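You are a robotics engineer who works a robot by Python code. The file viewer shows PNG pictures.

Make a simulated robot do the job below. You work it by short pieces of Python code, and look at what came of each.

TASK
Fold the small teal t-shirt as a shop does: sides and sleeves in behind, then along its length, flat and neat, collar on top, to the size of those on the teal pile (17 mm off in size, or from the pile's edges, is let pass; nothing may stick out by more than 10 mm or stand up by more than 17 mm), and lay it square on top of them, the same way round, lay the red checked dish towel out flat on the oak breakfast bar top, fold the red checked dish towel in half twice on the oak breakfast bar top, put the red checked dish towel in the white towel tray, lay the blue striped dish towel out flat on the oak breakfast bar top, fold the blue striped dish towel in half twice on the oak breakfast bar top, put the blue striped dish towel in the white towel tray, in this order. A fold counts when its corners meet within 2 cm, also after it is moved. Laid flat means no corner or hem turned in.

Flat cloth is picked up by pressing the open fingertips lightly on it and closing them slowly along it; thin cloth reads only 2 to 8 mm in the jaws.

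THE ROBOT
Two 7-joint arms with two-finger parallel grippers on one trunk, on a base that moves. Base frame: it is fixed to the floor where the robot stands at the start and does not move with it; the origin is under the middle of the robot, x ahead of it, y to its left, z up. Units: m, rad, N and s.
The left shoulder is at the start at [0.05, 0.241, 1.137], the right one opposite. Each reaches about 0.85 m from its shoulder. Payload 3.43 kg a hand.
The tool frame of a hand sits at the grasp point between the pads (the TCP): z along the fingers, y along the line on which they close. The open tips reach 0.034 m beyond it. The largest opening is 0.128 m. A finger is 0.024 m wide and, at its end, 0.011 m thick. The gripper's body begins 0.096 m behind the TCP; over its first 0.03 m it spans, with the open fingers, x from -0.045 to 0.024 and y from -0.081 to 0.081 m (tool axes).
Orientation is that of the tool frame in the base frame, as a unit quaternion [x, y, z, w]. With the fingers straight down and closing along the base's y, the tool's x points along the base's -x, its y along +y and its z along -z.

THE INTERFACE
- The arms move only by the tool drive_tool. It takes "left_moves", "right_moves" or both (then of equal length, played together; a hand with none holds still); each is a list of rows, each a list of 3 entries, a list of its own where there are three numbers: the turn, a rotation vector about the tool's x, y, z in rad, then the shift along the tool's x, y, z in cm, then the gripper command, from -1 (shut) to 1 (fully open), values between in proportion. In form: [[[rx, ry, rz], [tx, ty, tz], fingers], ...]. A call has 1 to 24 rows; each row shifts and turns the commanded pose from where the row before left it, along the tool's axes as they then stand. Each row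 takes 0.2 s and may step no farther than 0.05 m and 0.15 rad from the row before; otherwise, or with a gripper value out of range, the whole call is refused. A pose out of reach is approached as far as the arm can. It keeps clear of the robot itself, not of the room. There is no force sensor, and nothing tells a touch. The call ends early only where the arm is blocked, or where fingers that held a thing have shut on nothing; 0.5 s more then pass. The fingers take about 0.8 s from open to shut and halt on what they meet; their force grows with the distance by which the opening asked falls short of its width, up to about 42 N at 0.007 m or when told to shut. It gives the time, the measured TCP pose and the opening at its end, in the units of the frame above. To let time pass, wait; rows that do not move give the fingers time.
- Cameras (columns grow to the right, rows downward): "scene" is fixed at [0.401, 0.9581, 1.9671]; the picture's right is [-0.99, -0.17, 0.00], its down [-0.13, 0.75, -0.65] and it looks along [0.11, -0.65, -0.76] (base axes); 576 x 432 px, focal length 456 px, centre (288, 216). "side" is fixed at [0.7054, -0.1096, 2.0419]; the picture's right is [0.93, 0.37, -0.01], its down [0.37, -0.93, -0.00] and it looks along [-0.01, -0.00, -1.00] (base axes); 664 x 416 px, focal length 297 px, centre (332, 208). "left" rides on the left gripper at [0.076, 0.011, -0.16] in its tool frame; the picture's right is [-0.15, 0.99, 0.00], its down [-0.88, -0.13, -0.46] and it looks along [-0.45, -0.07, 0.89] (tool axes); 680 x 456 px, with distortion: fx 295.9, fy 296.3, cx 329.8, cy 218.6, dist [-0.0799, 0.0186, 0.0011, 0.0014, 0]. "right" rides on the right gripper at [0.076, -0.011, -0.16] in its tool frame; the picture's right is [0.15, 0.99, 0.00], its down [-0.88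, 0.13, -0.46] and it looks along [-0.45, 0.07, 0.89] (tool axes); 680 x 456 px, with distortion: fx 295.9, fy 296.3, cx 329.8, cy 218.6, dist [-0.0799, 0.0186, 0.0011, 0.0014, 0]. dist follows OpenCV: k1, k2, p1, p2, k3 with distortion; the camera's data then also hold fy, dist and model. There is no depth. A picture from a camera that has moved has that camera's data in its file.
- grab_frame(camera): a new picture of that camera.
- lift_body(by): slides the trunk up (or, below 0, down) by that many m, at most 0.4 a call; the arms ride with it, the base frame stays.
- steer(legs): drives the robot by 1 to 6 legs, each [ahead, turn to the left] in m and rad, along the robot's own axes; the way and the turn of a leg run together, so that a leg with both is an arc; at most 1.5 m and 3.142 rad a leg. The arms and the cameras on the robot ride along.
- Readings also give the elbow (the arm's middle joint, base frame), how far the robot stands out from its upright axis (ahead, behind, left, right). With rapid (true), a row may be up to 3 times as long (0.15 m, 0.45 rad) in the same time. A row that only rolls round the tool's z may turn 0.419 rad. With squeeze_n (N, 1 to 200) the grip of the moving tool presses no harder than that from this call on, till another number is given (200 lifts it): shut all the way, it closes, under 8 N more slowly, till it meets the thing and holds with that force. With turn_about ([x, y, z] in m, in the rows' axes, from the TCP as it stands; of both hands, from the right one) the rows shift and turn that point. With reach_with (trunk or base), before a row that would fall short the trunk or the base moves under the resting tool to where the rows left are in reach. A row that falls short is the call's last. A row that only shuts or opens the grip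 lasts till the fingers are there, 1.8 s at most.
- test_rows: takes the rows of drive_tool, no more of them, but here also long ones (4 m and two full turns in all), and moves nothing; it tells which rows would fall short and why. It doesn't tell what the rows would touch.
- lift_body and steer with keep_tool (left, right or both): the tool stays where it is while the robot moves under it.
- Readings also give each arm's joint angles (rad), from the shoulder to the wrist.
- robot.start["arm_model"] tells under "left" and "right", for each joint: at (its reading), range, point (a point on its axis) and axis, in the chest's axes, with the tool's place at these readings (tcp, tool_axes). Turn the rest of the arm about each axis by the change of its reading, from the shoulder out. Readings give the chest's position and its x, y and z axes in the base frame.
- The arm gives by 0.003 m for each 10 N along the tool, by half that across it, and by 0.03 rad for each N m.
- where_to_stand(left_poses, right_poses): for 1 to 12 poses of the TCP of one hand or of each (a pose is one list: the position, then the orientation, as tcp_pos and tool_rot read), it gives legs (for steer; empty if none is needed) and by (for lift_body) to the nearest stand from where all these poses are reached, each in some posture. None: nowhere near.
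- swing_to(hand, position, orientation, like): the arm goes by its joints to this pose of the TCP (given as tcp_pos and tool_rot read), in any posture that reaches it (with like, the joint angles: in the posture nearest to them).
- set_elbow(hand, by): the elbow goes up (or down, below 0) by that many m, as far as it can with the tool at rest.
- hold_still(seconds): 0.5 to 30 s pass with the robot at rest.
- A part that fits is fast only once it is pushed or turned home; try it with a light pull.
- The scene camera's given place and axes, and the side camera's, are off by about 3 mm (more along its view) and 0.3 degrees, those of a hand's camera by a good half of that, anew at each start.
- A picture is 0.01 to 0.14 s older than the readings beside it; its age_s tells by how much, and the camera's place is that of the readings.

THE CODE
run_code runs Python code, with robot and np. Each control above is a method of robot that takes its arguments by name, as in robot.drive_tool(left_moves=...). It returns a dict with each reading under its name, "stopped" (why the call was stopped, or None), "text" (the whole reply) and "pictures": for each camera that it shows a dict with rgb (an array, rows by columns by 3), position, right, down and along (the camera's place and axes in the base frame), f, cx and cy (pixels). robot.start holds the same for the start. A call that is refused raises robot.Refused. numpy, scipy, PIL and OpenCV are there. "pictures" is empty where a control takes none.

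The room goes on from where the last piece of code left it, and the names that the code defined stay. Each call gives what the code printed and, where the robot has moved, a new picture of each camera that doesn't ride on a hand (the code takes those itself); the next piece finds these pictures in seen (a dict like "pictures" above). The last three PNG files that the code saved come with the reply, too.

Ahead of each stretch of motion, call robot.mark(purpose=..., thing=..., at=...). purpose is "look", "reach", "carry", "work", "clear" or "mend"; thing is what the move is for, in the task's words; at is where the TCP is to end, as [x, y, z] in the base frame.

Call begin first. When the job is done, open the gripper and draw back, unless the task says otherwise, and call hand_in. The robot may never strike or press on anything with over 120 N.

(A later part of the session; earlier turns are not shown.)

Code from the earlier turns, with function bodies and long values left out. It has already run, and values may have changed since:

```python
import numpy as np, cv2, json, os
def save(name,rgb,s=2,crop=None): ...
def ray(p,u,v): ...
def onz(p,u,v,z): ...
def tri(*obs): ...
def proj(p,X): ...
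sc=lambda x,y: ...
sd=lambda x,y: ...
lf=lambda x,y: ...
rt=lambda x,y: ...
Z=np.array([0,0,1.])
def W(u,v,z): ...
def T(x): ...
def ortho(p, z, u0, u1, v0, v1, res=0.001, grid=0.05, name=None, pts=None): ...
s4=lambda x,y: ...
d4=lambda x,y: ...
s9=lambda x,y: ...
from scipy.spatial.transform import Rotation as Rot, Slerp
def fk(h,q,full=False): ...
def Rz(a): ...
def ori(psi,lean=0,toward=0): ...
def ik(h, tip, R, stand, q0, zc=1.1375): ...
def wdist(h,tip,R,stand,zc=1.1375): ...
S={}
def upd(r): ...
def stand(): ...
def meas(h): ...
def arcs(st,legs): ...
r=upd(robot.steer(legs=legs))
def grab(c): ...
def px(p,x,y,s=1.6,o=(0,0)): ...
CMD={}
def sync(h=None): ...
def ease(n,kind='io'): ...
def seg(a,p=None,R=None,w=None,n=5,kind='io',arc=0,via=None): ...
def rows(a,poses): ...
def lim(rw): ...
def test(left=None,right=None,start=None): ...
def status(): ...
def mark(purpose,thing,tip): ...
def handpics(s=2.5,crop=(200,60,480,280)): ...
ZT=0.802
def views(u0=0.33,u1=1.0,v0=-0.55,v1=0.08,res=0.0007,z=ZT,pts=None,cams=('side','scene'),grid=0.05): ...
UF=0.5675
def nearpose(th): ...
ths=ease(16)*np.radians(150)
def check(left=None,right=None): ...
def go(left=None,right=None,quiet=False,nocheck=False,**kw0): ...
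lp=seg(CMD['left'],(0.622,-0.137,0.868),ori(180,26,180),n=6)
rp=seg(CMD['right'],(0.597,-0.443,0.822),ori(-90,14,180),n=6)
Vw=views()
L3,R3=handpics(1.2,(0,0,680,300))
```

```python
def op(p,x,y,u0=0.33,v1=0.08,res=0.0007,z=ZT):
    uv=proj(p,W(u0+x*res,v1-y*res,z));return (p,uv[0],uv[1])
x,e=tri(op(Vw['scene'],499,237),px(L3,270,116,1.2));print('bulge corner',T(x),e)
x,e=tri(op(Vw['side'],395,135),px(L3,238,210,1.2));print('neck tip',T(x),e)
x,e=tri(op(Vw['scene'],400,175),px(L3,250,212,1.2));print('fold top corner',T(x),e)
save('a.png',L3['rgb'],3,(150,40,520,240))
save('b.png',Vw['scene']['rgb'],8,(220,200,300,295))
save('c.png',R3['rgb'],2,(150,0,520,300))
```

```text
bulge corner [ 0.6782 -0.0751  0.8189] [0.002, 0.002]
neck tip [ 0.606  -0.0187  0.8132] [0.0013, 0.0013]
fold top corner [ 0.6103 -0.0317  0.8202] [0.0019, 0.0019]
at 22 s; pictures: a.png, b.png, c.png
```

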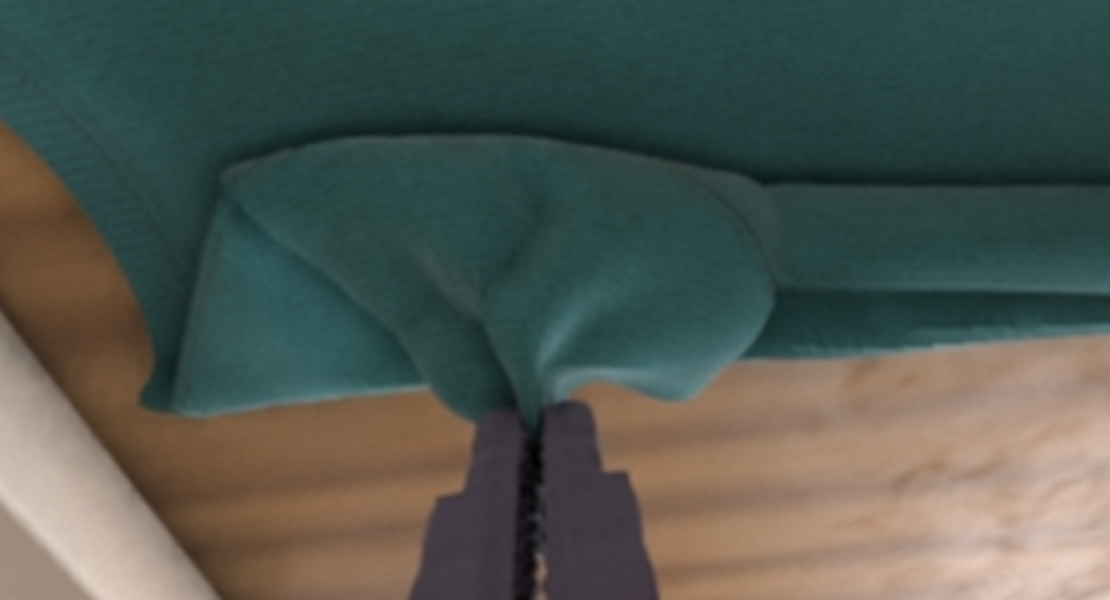

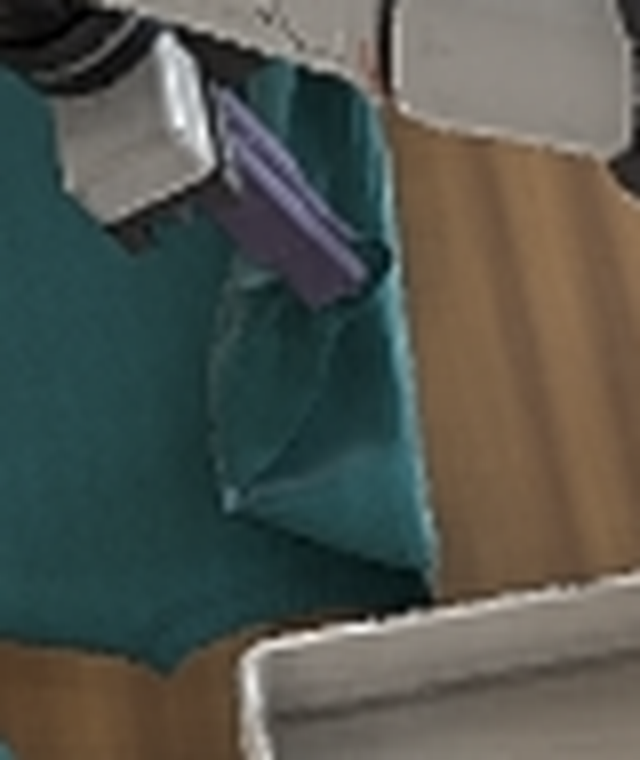

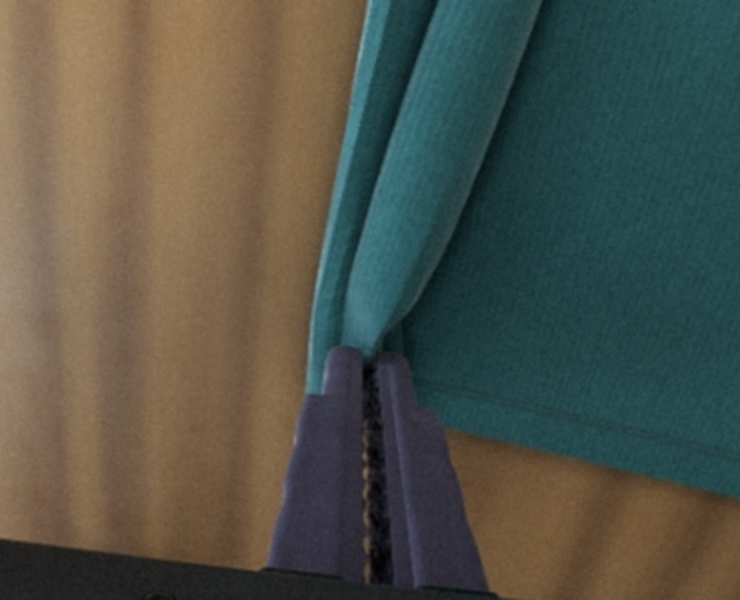

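```python
def steer(legs,**kw):
    r=upd(robot.steer(legs=[[float(a),float(b)] for a,b in legs],**kw))
    if r['stopped']: print('STOPPED',r['stopped'])
    sync();return r
mark('mend','small teal t-shirt',(0.372,-0.167,0.806))
steer([[-0.06,0]])
status()
l1=seg(CMD['left'],(0.434,-0.137,0.812),ori(180),n=10,kind='i',arc=0.025)
r1=seg(CMD['right'],(0.538,-0.443,0.808),ori(-90),n=10)
l2=seg(l1[-1],(0.372,-0.167,0.806),n=7,kind='o')
r2=seg(r1[-1],(0.476,-0.473,0.806),n=7,kind='io')
go(l1+l2,r1+r2)
Vw=views(0.28,0.95,-0.58,0.05)
L3,R3=handpics(1.2,(0,0,680,300))
```

```text
left tip [ 0.5619 -0.1376  0.8685] err mm [0. 0. 0.] rot err [0. 0. 0.] w 0.0034 q [1.702, 0.049, -1.986, 0.888, -0.888, 1.676, 0.752] elb [0.46 0.05 1.17]
right tip [ 0.5372 -0.4423  0.8218] err mm [0. 0. 0.] rot err [0. 0. 0.] w 0.0034 q [-1.129, 2.541, 0.7, 1.571, -0.977, 1.204, -0.967] elb [ 0.39 -0.59  1.24]
stand [ 0.095  -0.1851  0.0001] chest z 1.1385 t 23.3
left tip [ 0.3714 -0.1674  0.8055] err mm [-0.6 -0.4 -0.5] rot err [0.003 0.004 0.004] w 0.0034 q [1.97, 0.089, -2.115, 2.15, -1.47, 0.946, 1.922] elb [0.44 0.07 1.25]
right tip [ 0.4757 -0.4729  0.8062] err mm [-0.3  0.1  0.2] rot err [-0.    -0.     0.004] w 0.0034 q [-0.86, 2.311, 0.436, 2.098, -1.395, 0.878, -0.641] elb [ 0.32 -0.65  1.26]
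stand [ 0.0947 -0.1851  0.0001] chest z 1.1388 t 27.4
at 27 s; pictures: scene, side, a.png, b.png, h.png
```

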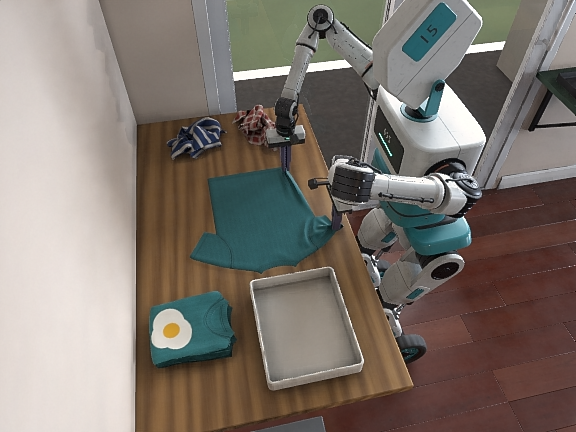

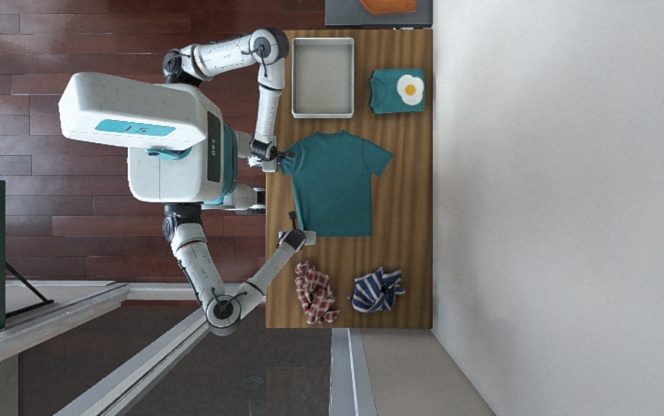

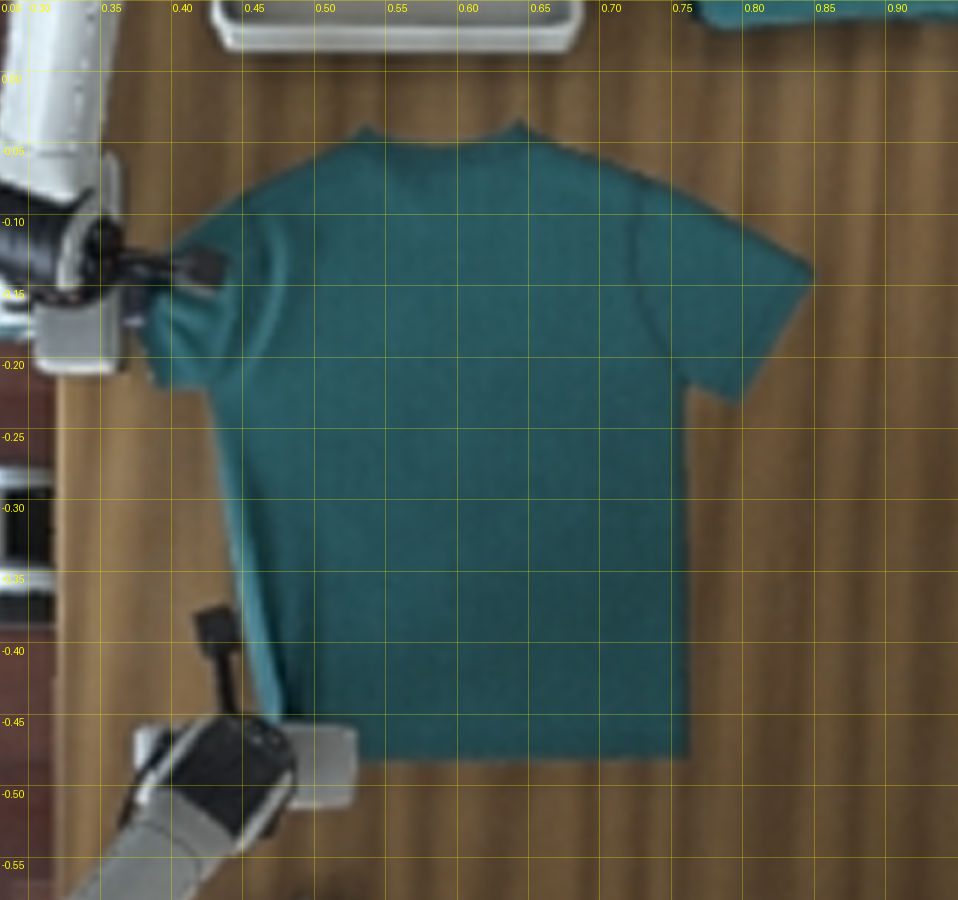

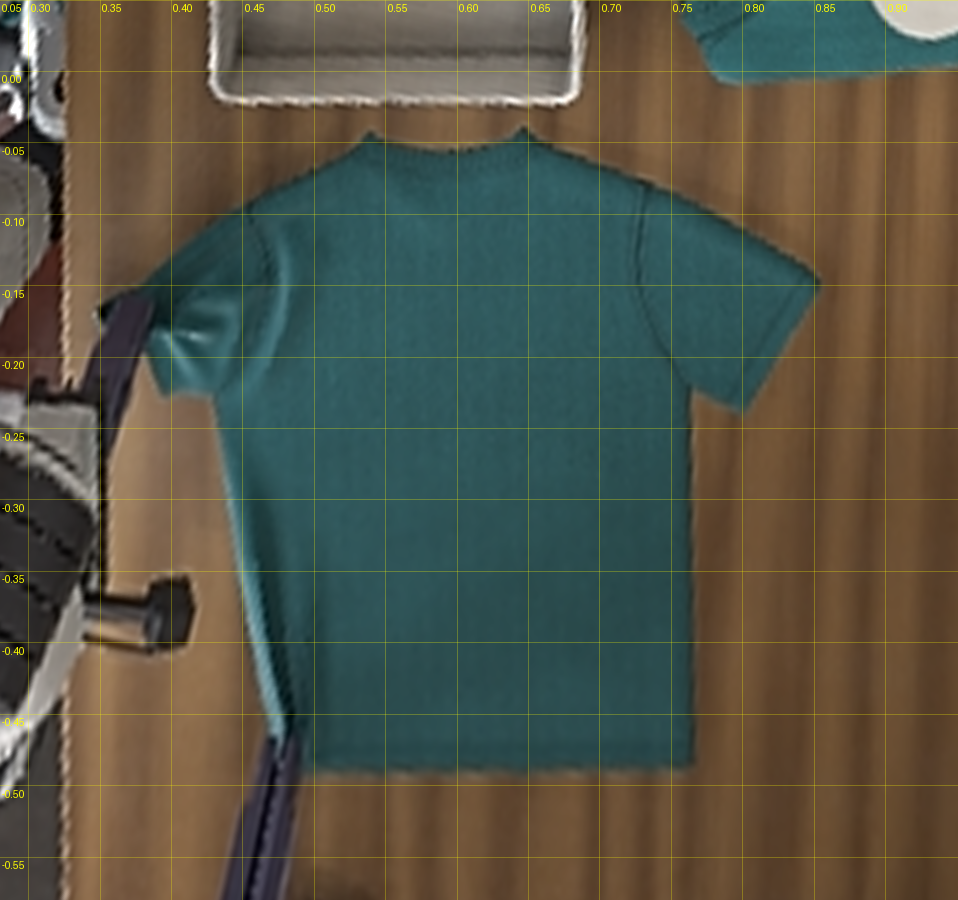

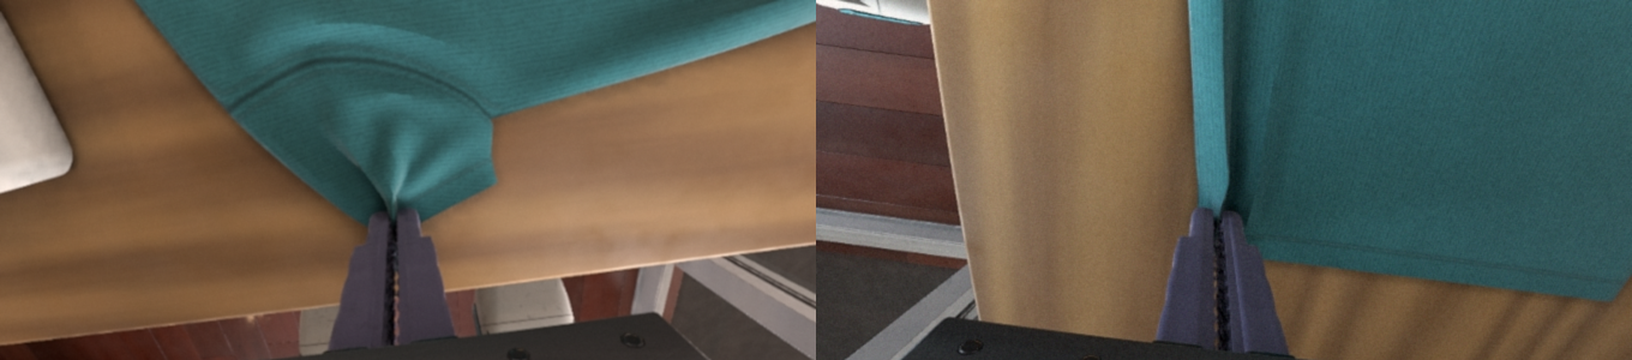

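```python
mark('mend','small teal t-shirt',(0.364,-0.168,0.83))
l1=seg(CMD['left'],(0.372,-0.167,0.807),w=0.04,n=4,kind='l')
l2=seg(l1[-1],(0.370,-0.167,0.835),n=2,kind='i')
l3=seg(l2[-1],(0.364,-0.168,0.832),ori(90),w=0.026,n=12,kind='l',arc=0.005)
go(l1+l2+l3)
L3=grab('left');save('h.png',L3['rgb'][:300],1.6)
ortho(L3,ZT,0.3,0.56,-0.30,-0.04,0.0003,0.02,name='a.png');
```

```text
left tip [ 0.3637 -0.1682  0.8319] err mm [-0.3 -0.2 -0.1] rot err [-0.001 -0.003  0.001] w 0.0276 q [1.941, 0.154, -1.988, 2.192, -1.461, 1.079, 0.367] elb [0.44 0.09 1.24]
right tip [ 0.4757 -0.4729  0.8062] err mm [-0.3  0.1  0.2] rot err [-0.002 -0.001  0.004] w 0.0034 q [-0.859, 2.311, 0.436, 2.098, -1.391, 0.881, -0.642] elb [ 0.32 -0.65  1.26]
stand [ 0.0948 -0.1851  0.0001] chest z 1.1377 t 32.5
at 33 s; pictures: scene, side, h.png, a.png
```

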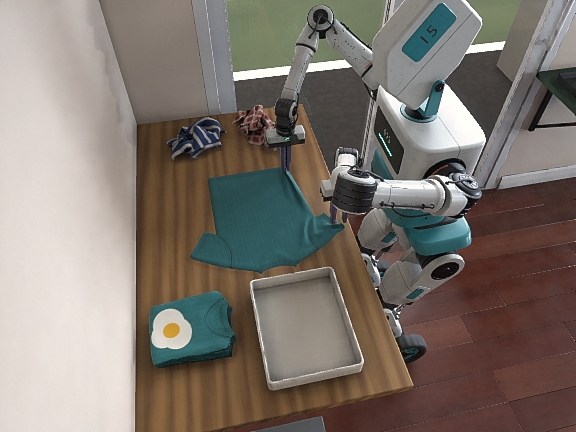

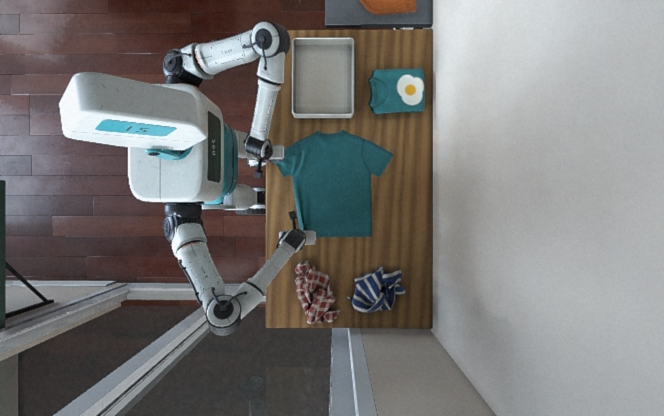

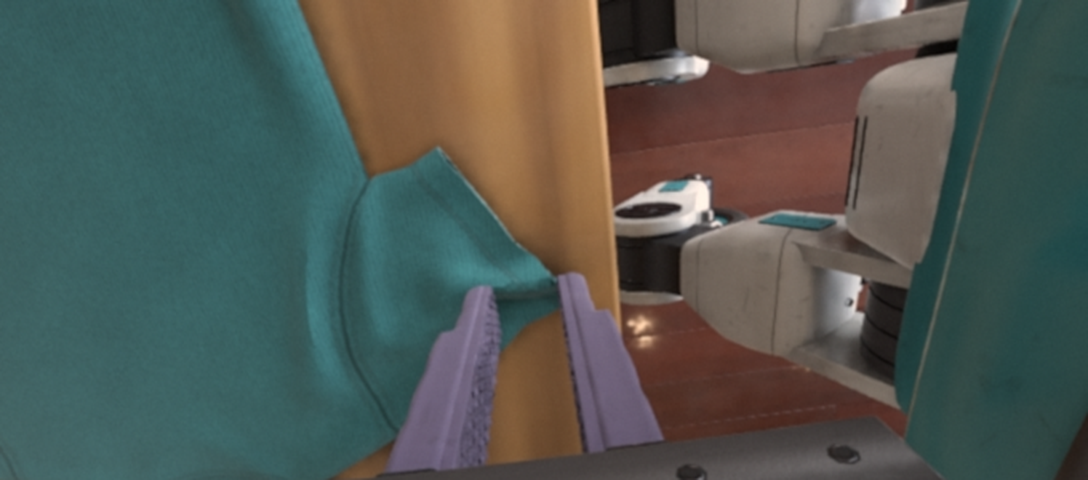

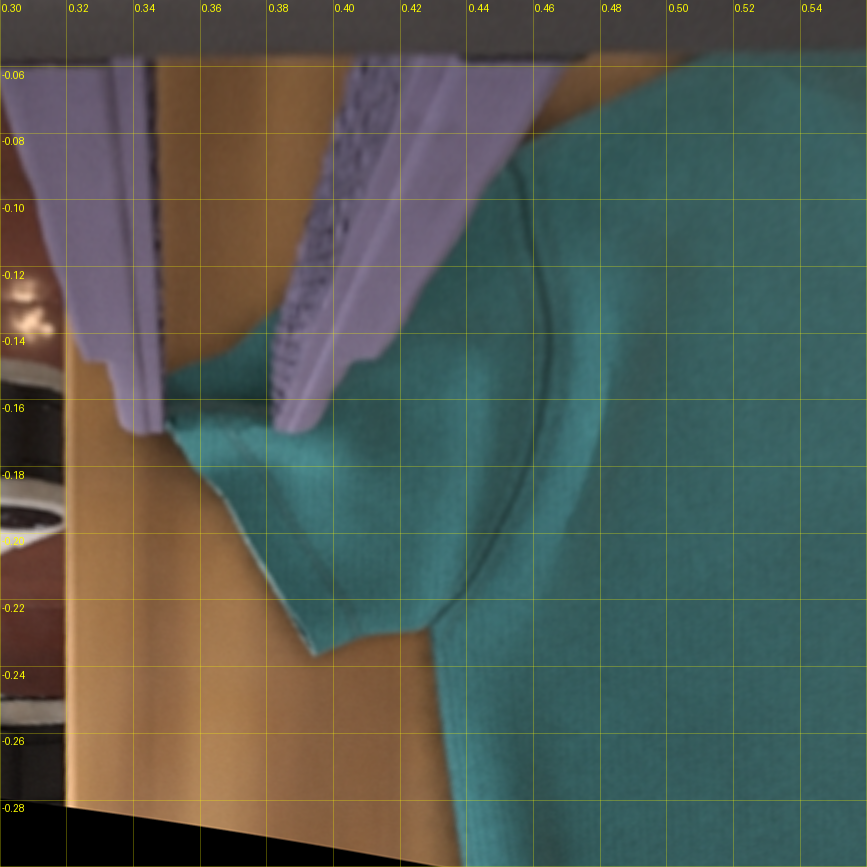

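```python
l1=seg(CMD['left'],(0.367,-0.165,0.801),n=5,kind='o');l1+=[l1[-1]]
go(l1)
La=grab('left')
l2=seg(CMD['left'],(0.378,-0.165,0.801),w=0,n=7,kind='l');l2+=[l2[-1]]*2
go(l2)
L3=grab('left');save('h.png',np.hstack([La['rgb'][60:280,180:460],L3['rgb'][60:280,180:460]]),2.5)
Vw=views(0.28,0.95,-0.58,0.05)
```

```text
left tip [ 0.3666 -0.166   0.8027] err mm [-0.4 -1.   1.7] rot err [-0.001 -0.003  0.007] w 0.0253 q [1.883, 0.134, -2.053, 2.173, -1.548, 1.042, 0.393] elb [0.44 0.08 1.22]
right tip [ 0.4756 -0.473   0.8061] err mm [-0.4  0.   0.1] rot err [-0.002 -0.001  0.004] w 0.0034 q [-0.859, 2.311, 0.436, 2.098, -1.393, 0.88, -0.642] elb [ 0.32 -0.65  1.26]
stand [ 0.0948 -0.1851  0.0001] chest z 1.1377 t 34.0
left tip [ 0.377  -0.1658  0.8026] err mm [-1.  -0.8  1.6] rot err [-0.006  0.001  0.004] w 0.0025 q [1.878, 0.155, -2.056, 2.145, -1.534, 1.042, 0.339] elb [0.45 0.09 1.22]
right tip [ 0.4755 -0.4729  0.8062] err mm [-0.5  0.1  0.2] rot err [-0.002 -0.001  0.004] w 0.0034 q [-0.859, 2.311, 0.436, 2.098, -1.391, 0.881, -0.642] elb [ 0.32 -0.65  1.26]
stand [ 0.0947 -0.1851  0.0001] chest z 1.1377 t 36.1
at 36 s; pictures: scene, side, h.png, a.png, b.png
```

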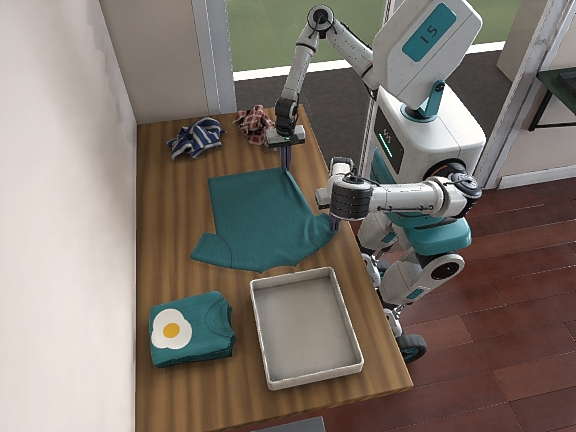

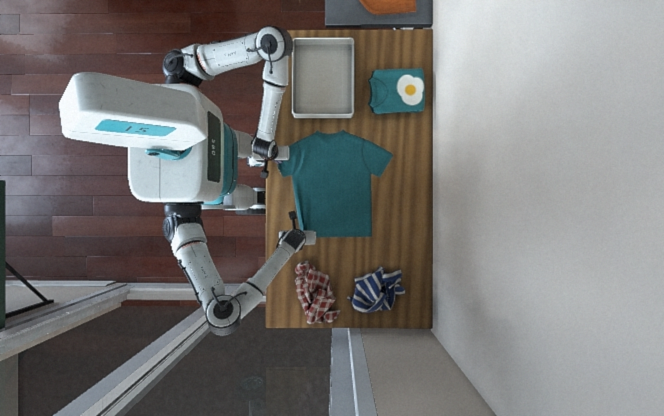

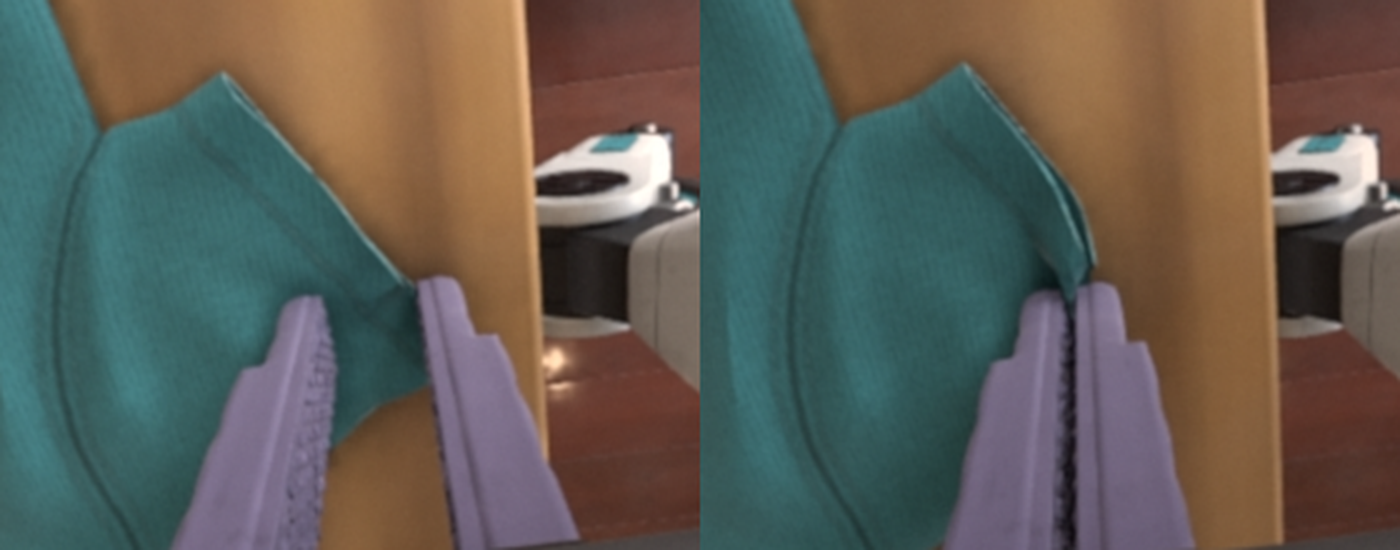

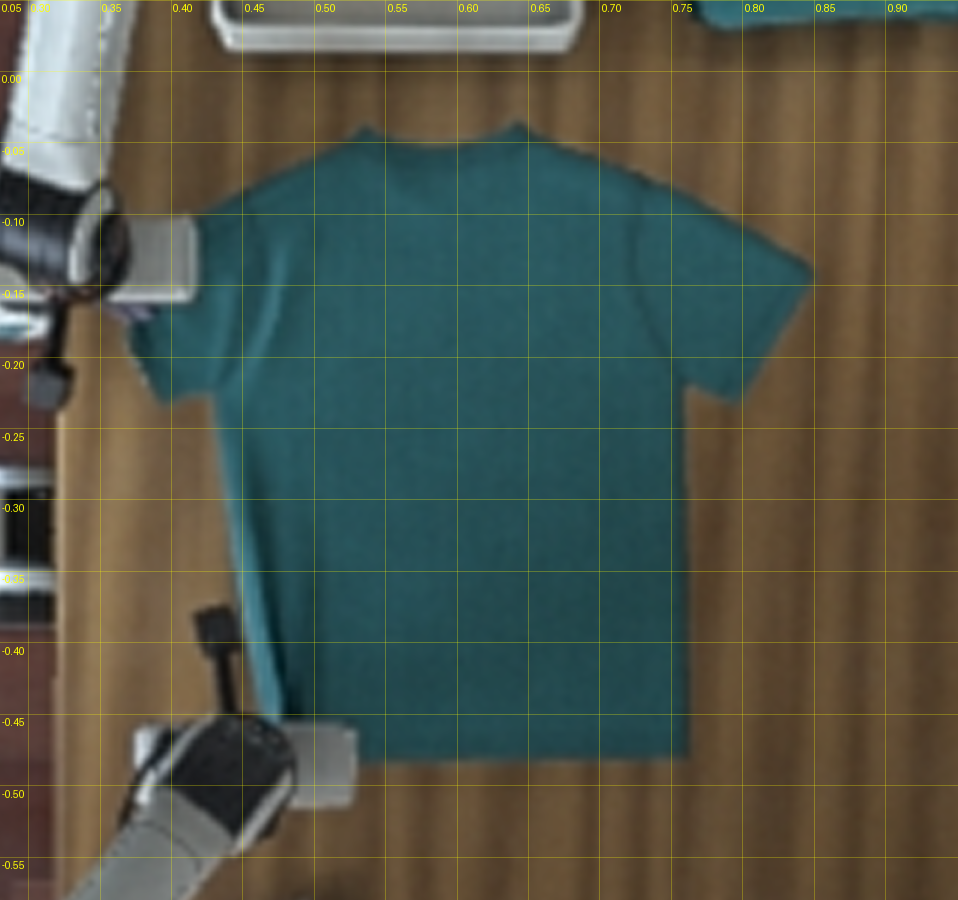

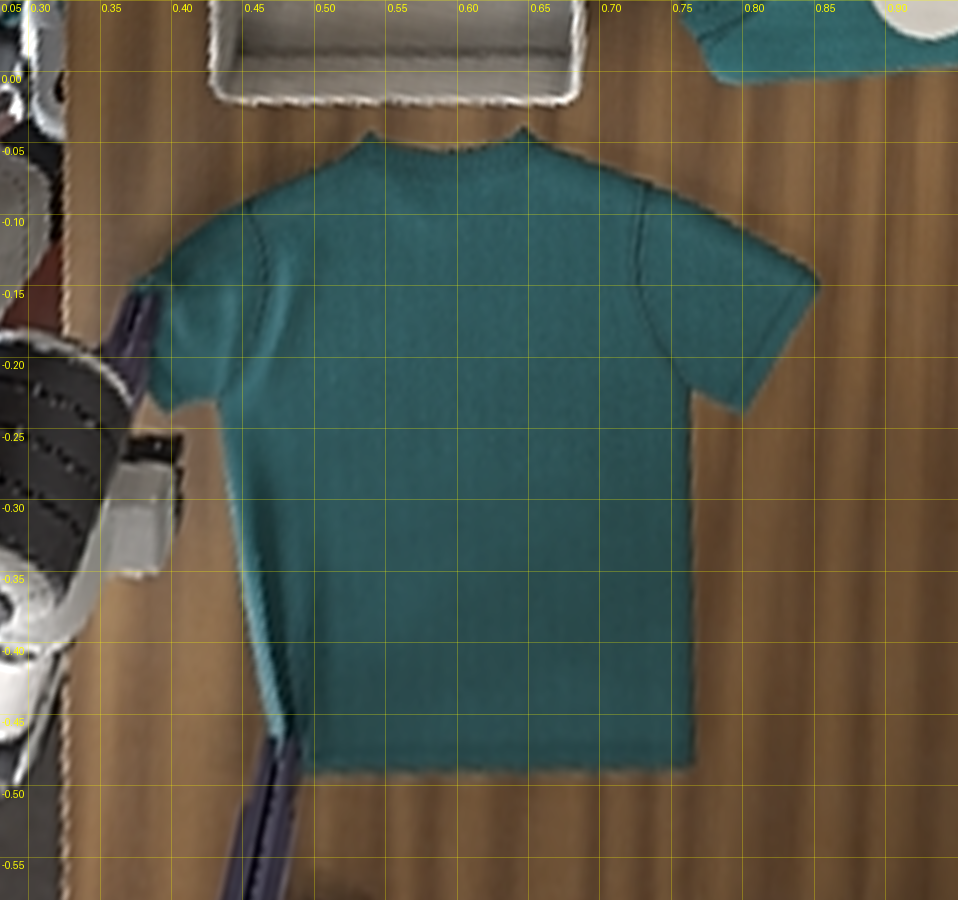

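```python
def arcpath(a,p,h,n,R=None,th1=180,th0=0,kind='io',p0=None,R0_=None):
    """half ellipse from p0 (default a) to p with height h, from angle th0 to th1"""
    p=np.array(p,float);p0=a[0] if p0 is None else np.array(p0,float);R=a[1] if R is None else R
    sl=Slerp([0,1],Rot.from_matrix([a[1],R]));out=[]
    for s in np.clip(ease(n,kind),0,1):
        th=np.radians(th0+(th1-th0)*s);f=(1-np.cos(th))/2
        out.append((p0+(p-p0)*f+Z*h*np.sin(th),sl(s).as_matrix(),a[2]))
    return out
mark('work','small teal t-shirt',(0.615,-0.162,0.815))
lp=arcpath(CMD['left'],(0.612,-0.160,0.815),0.06,14,ori(90,12,180),th1=140)
rp=arcpath(CMD['right'],(0.532,-0.473,0.817),0.014,14,ori(-90,14,180),th1=150)
go(lp,rp)
Vw=views(0.28,0.95,-0.58,0.05)
L3,R3=handpics(1.2,(0,0,680,300))
```

```text
left tip [ 0.5836 -0.161   0.8516] err mm [-1.  -0.4 -0.3] rot err [-0.004  0.001  0.004] w 0.0023 q [1.717, 0.099, -1.911, 1.112, -1.115, 1.47, -0.637] elb [0.46 0.07 1.18]
right tip [ 0.5285 -0.4736  0.823 ] err mm [ 0.2 -0.6 -0.2] rot err [0.001 0.001 0.001] w 0.0034 q [-1.075, 2.478, 0.628, 1.602, -0.976, 1.19, -1.03] elb [ 0.37 -0.61  1.24]
stand [ 0.0947 -0.1851  0.0001] chest z 1.1377 t 39.4
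at 40 s; pictures: scene, side, a.png, b.png, h.png
```

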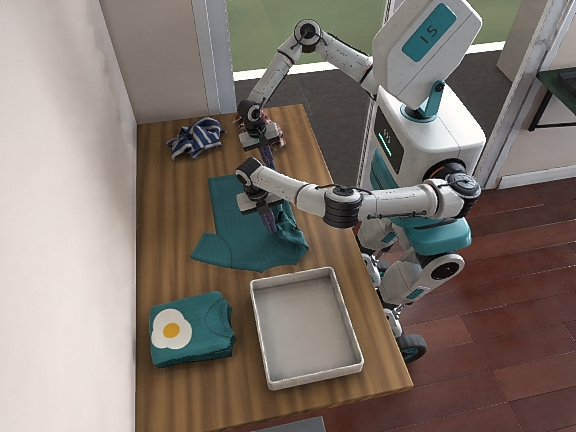

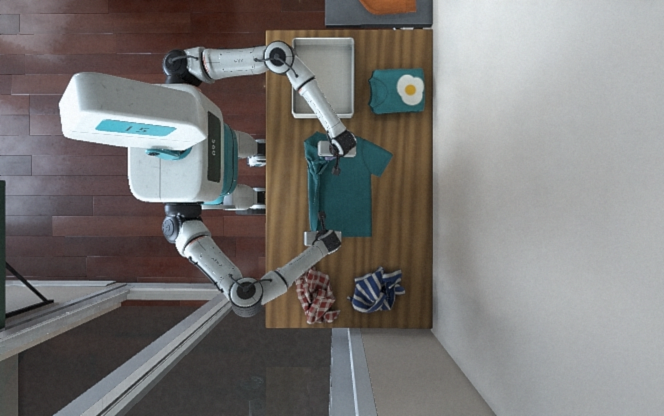

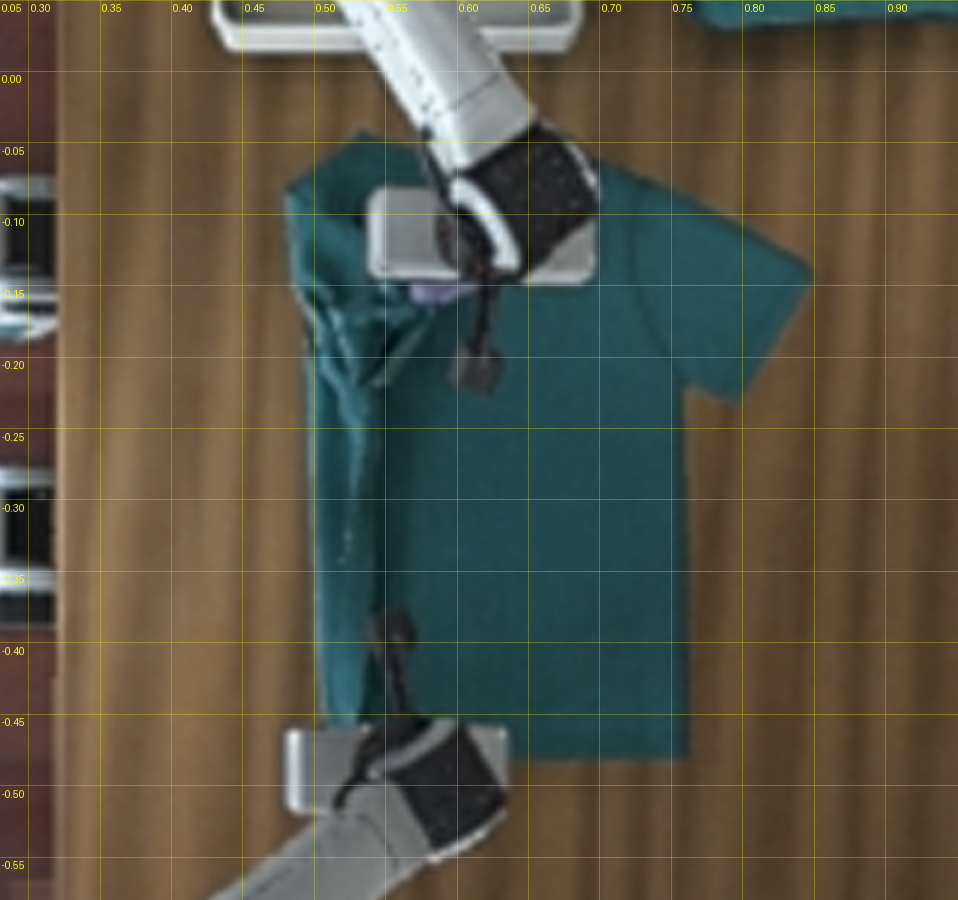

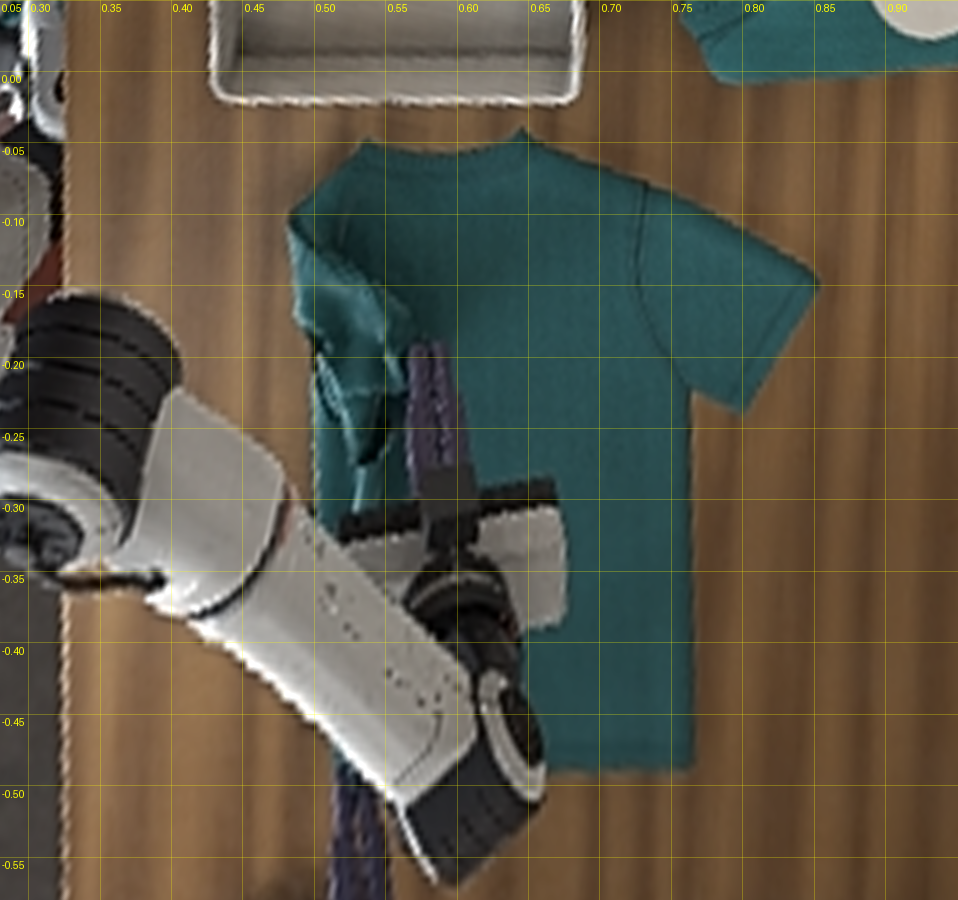

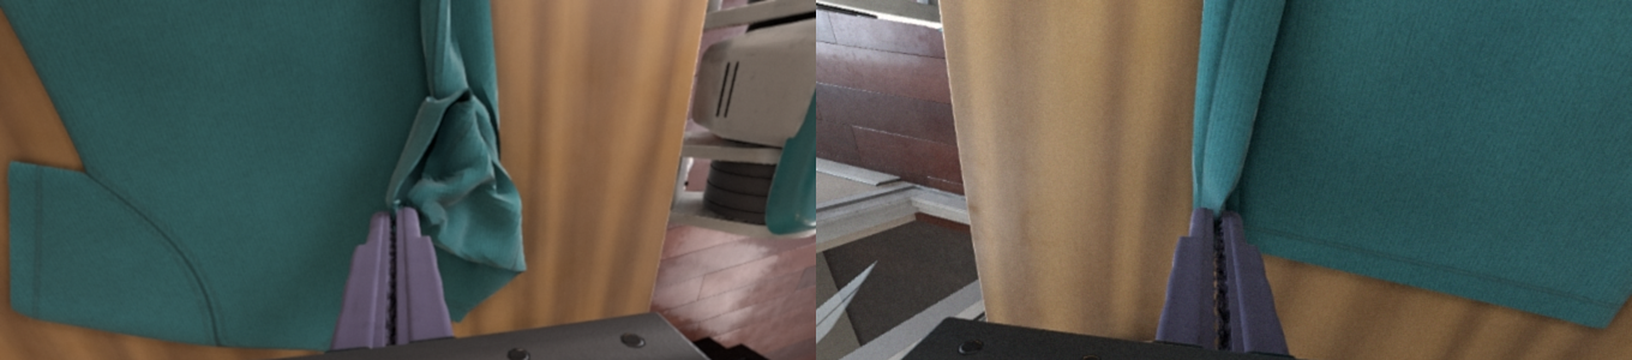

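```python
save('a.png',L3['rgb'],4.5,(280,10,500,280))
save('b.png',Vw['scene']['rgb'],10,(245,185,325,280))
save('c.png',Vw['side']['rgb'],10,(290,120,370,210))
```

```text
at 40 s; pictures: a.png, b.png, c.png
```

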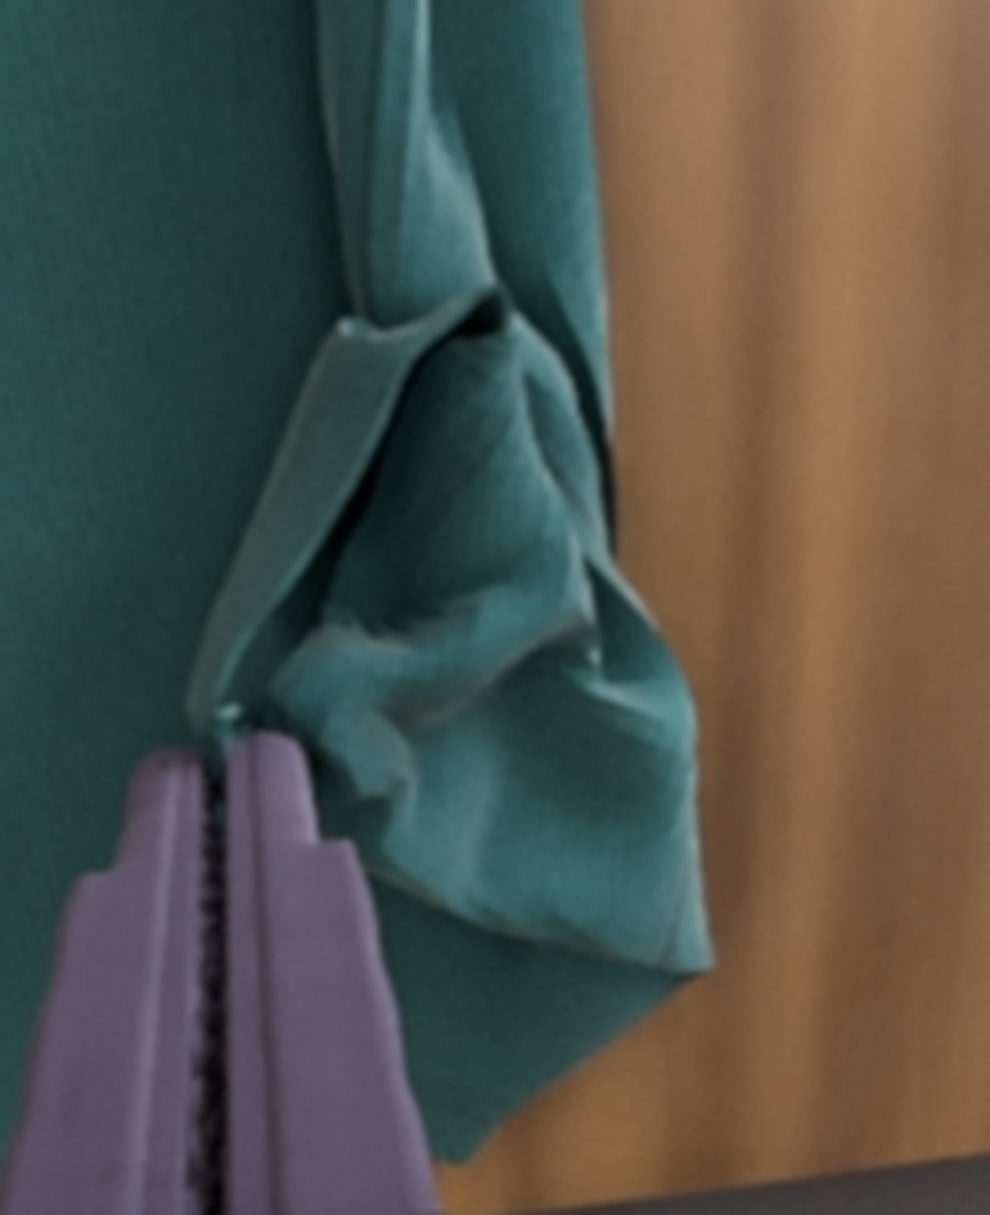

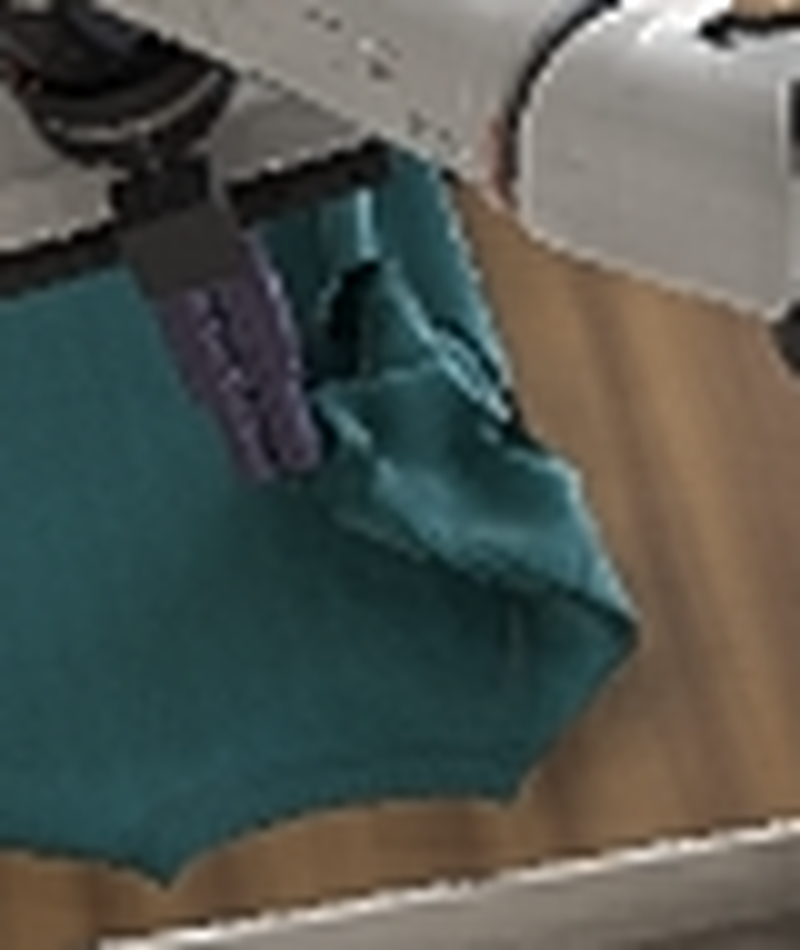

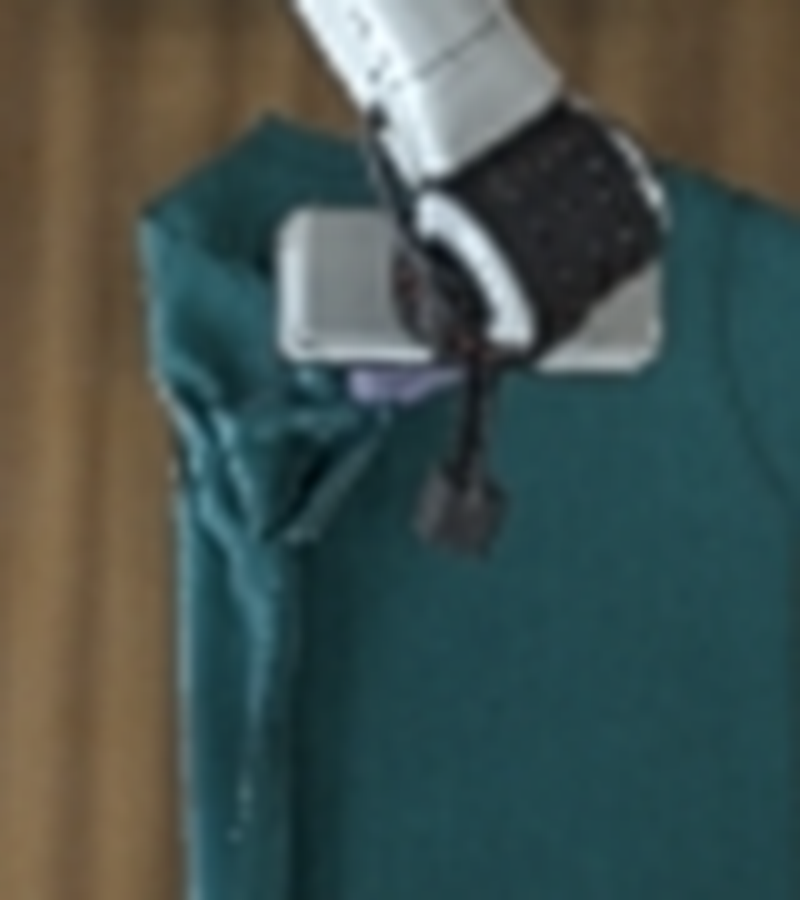

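```python
lp=seg(CMD['left'],(0.628,-0.148,0.838),ori(90,10,180),n=6)
rp=seg(CMD['right'],(0.538,-0.476,0.820),ori(-90,14,180),n=6)
go(lp,rp)
Vw=views(0.38,0.88,-0.55,0.0,0.0006)
L3=grab('left');save('h.png',L3['rgb'],3.5,(260,0,560,290))
```

```text
left tip [ 0.6273 -0.1483  0.8379] err mm [-0.7 -0.3 -0.1] rot err [ 0.004  0.002 -0.002] w 0.0023 q [1.663, 0.038, -1.922, 0.89, -1.15, 1.489, -0.782] elb [0.46 0.05 1.16]
right tip [ 0.5374 -0.4759  0.8205] err mm [-0.6  0.1  0.5] rot err [0.004 0.    0.001] w 0.0034 q [-1.098, 2.491, 0.635, 1.555, -0.965, 1.199, -1.054] elb [ 0.38 -0.6   1.24]
stand [ 0.0947 -0.1851  0.0001] chest z 1.1377 t 41.3
at 42 s; pictures: scene, side, a.png, b.png, h.png
```

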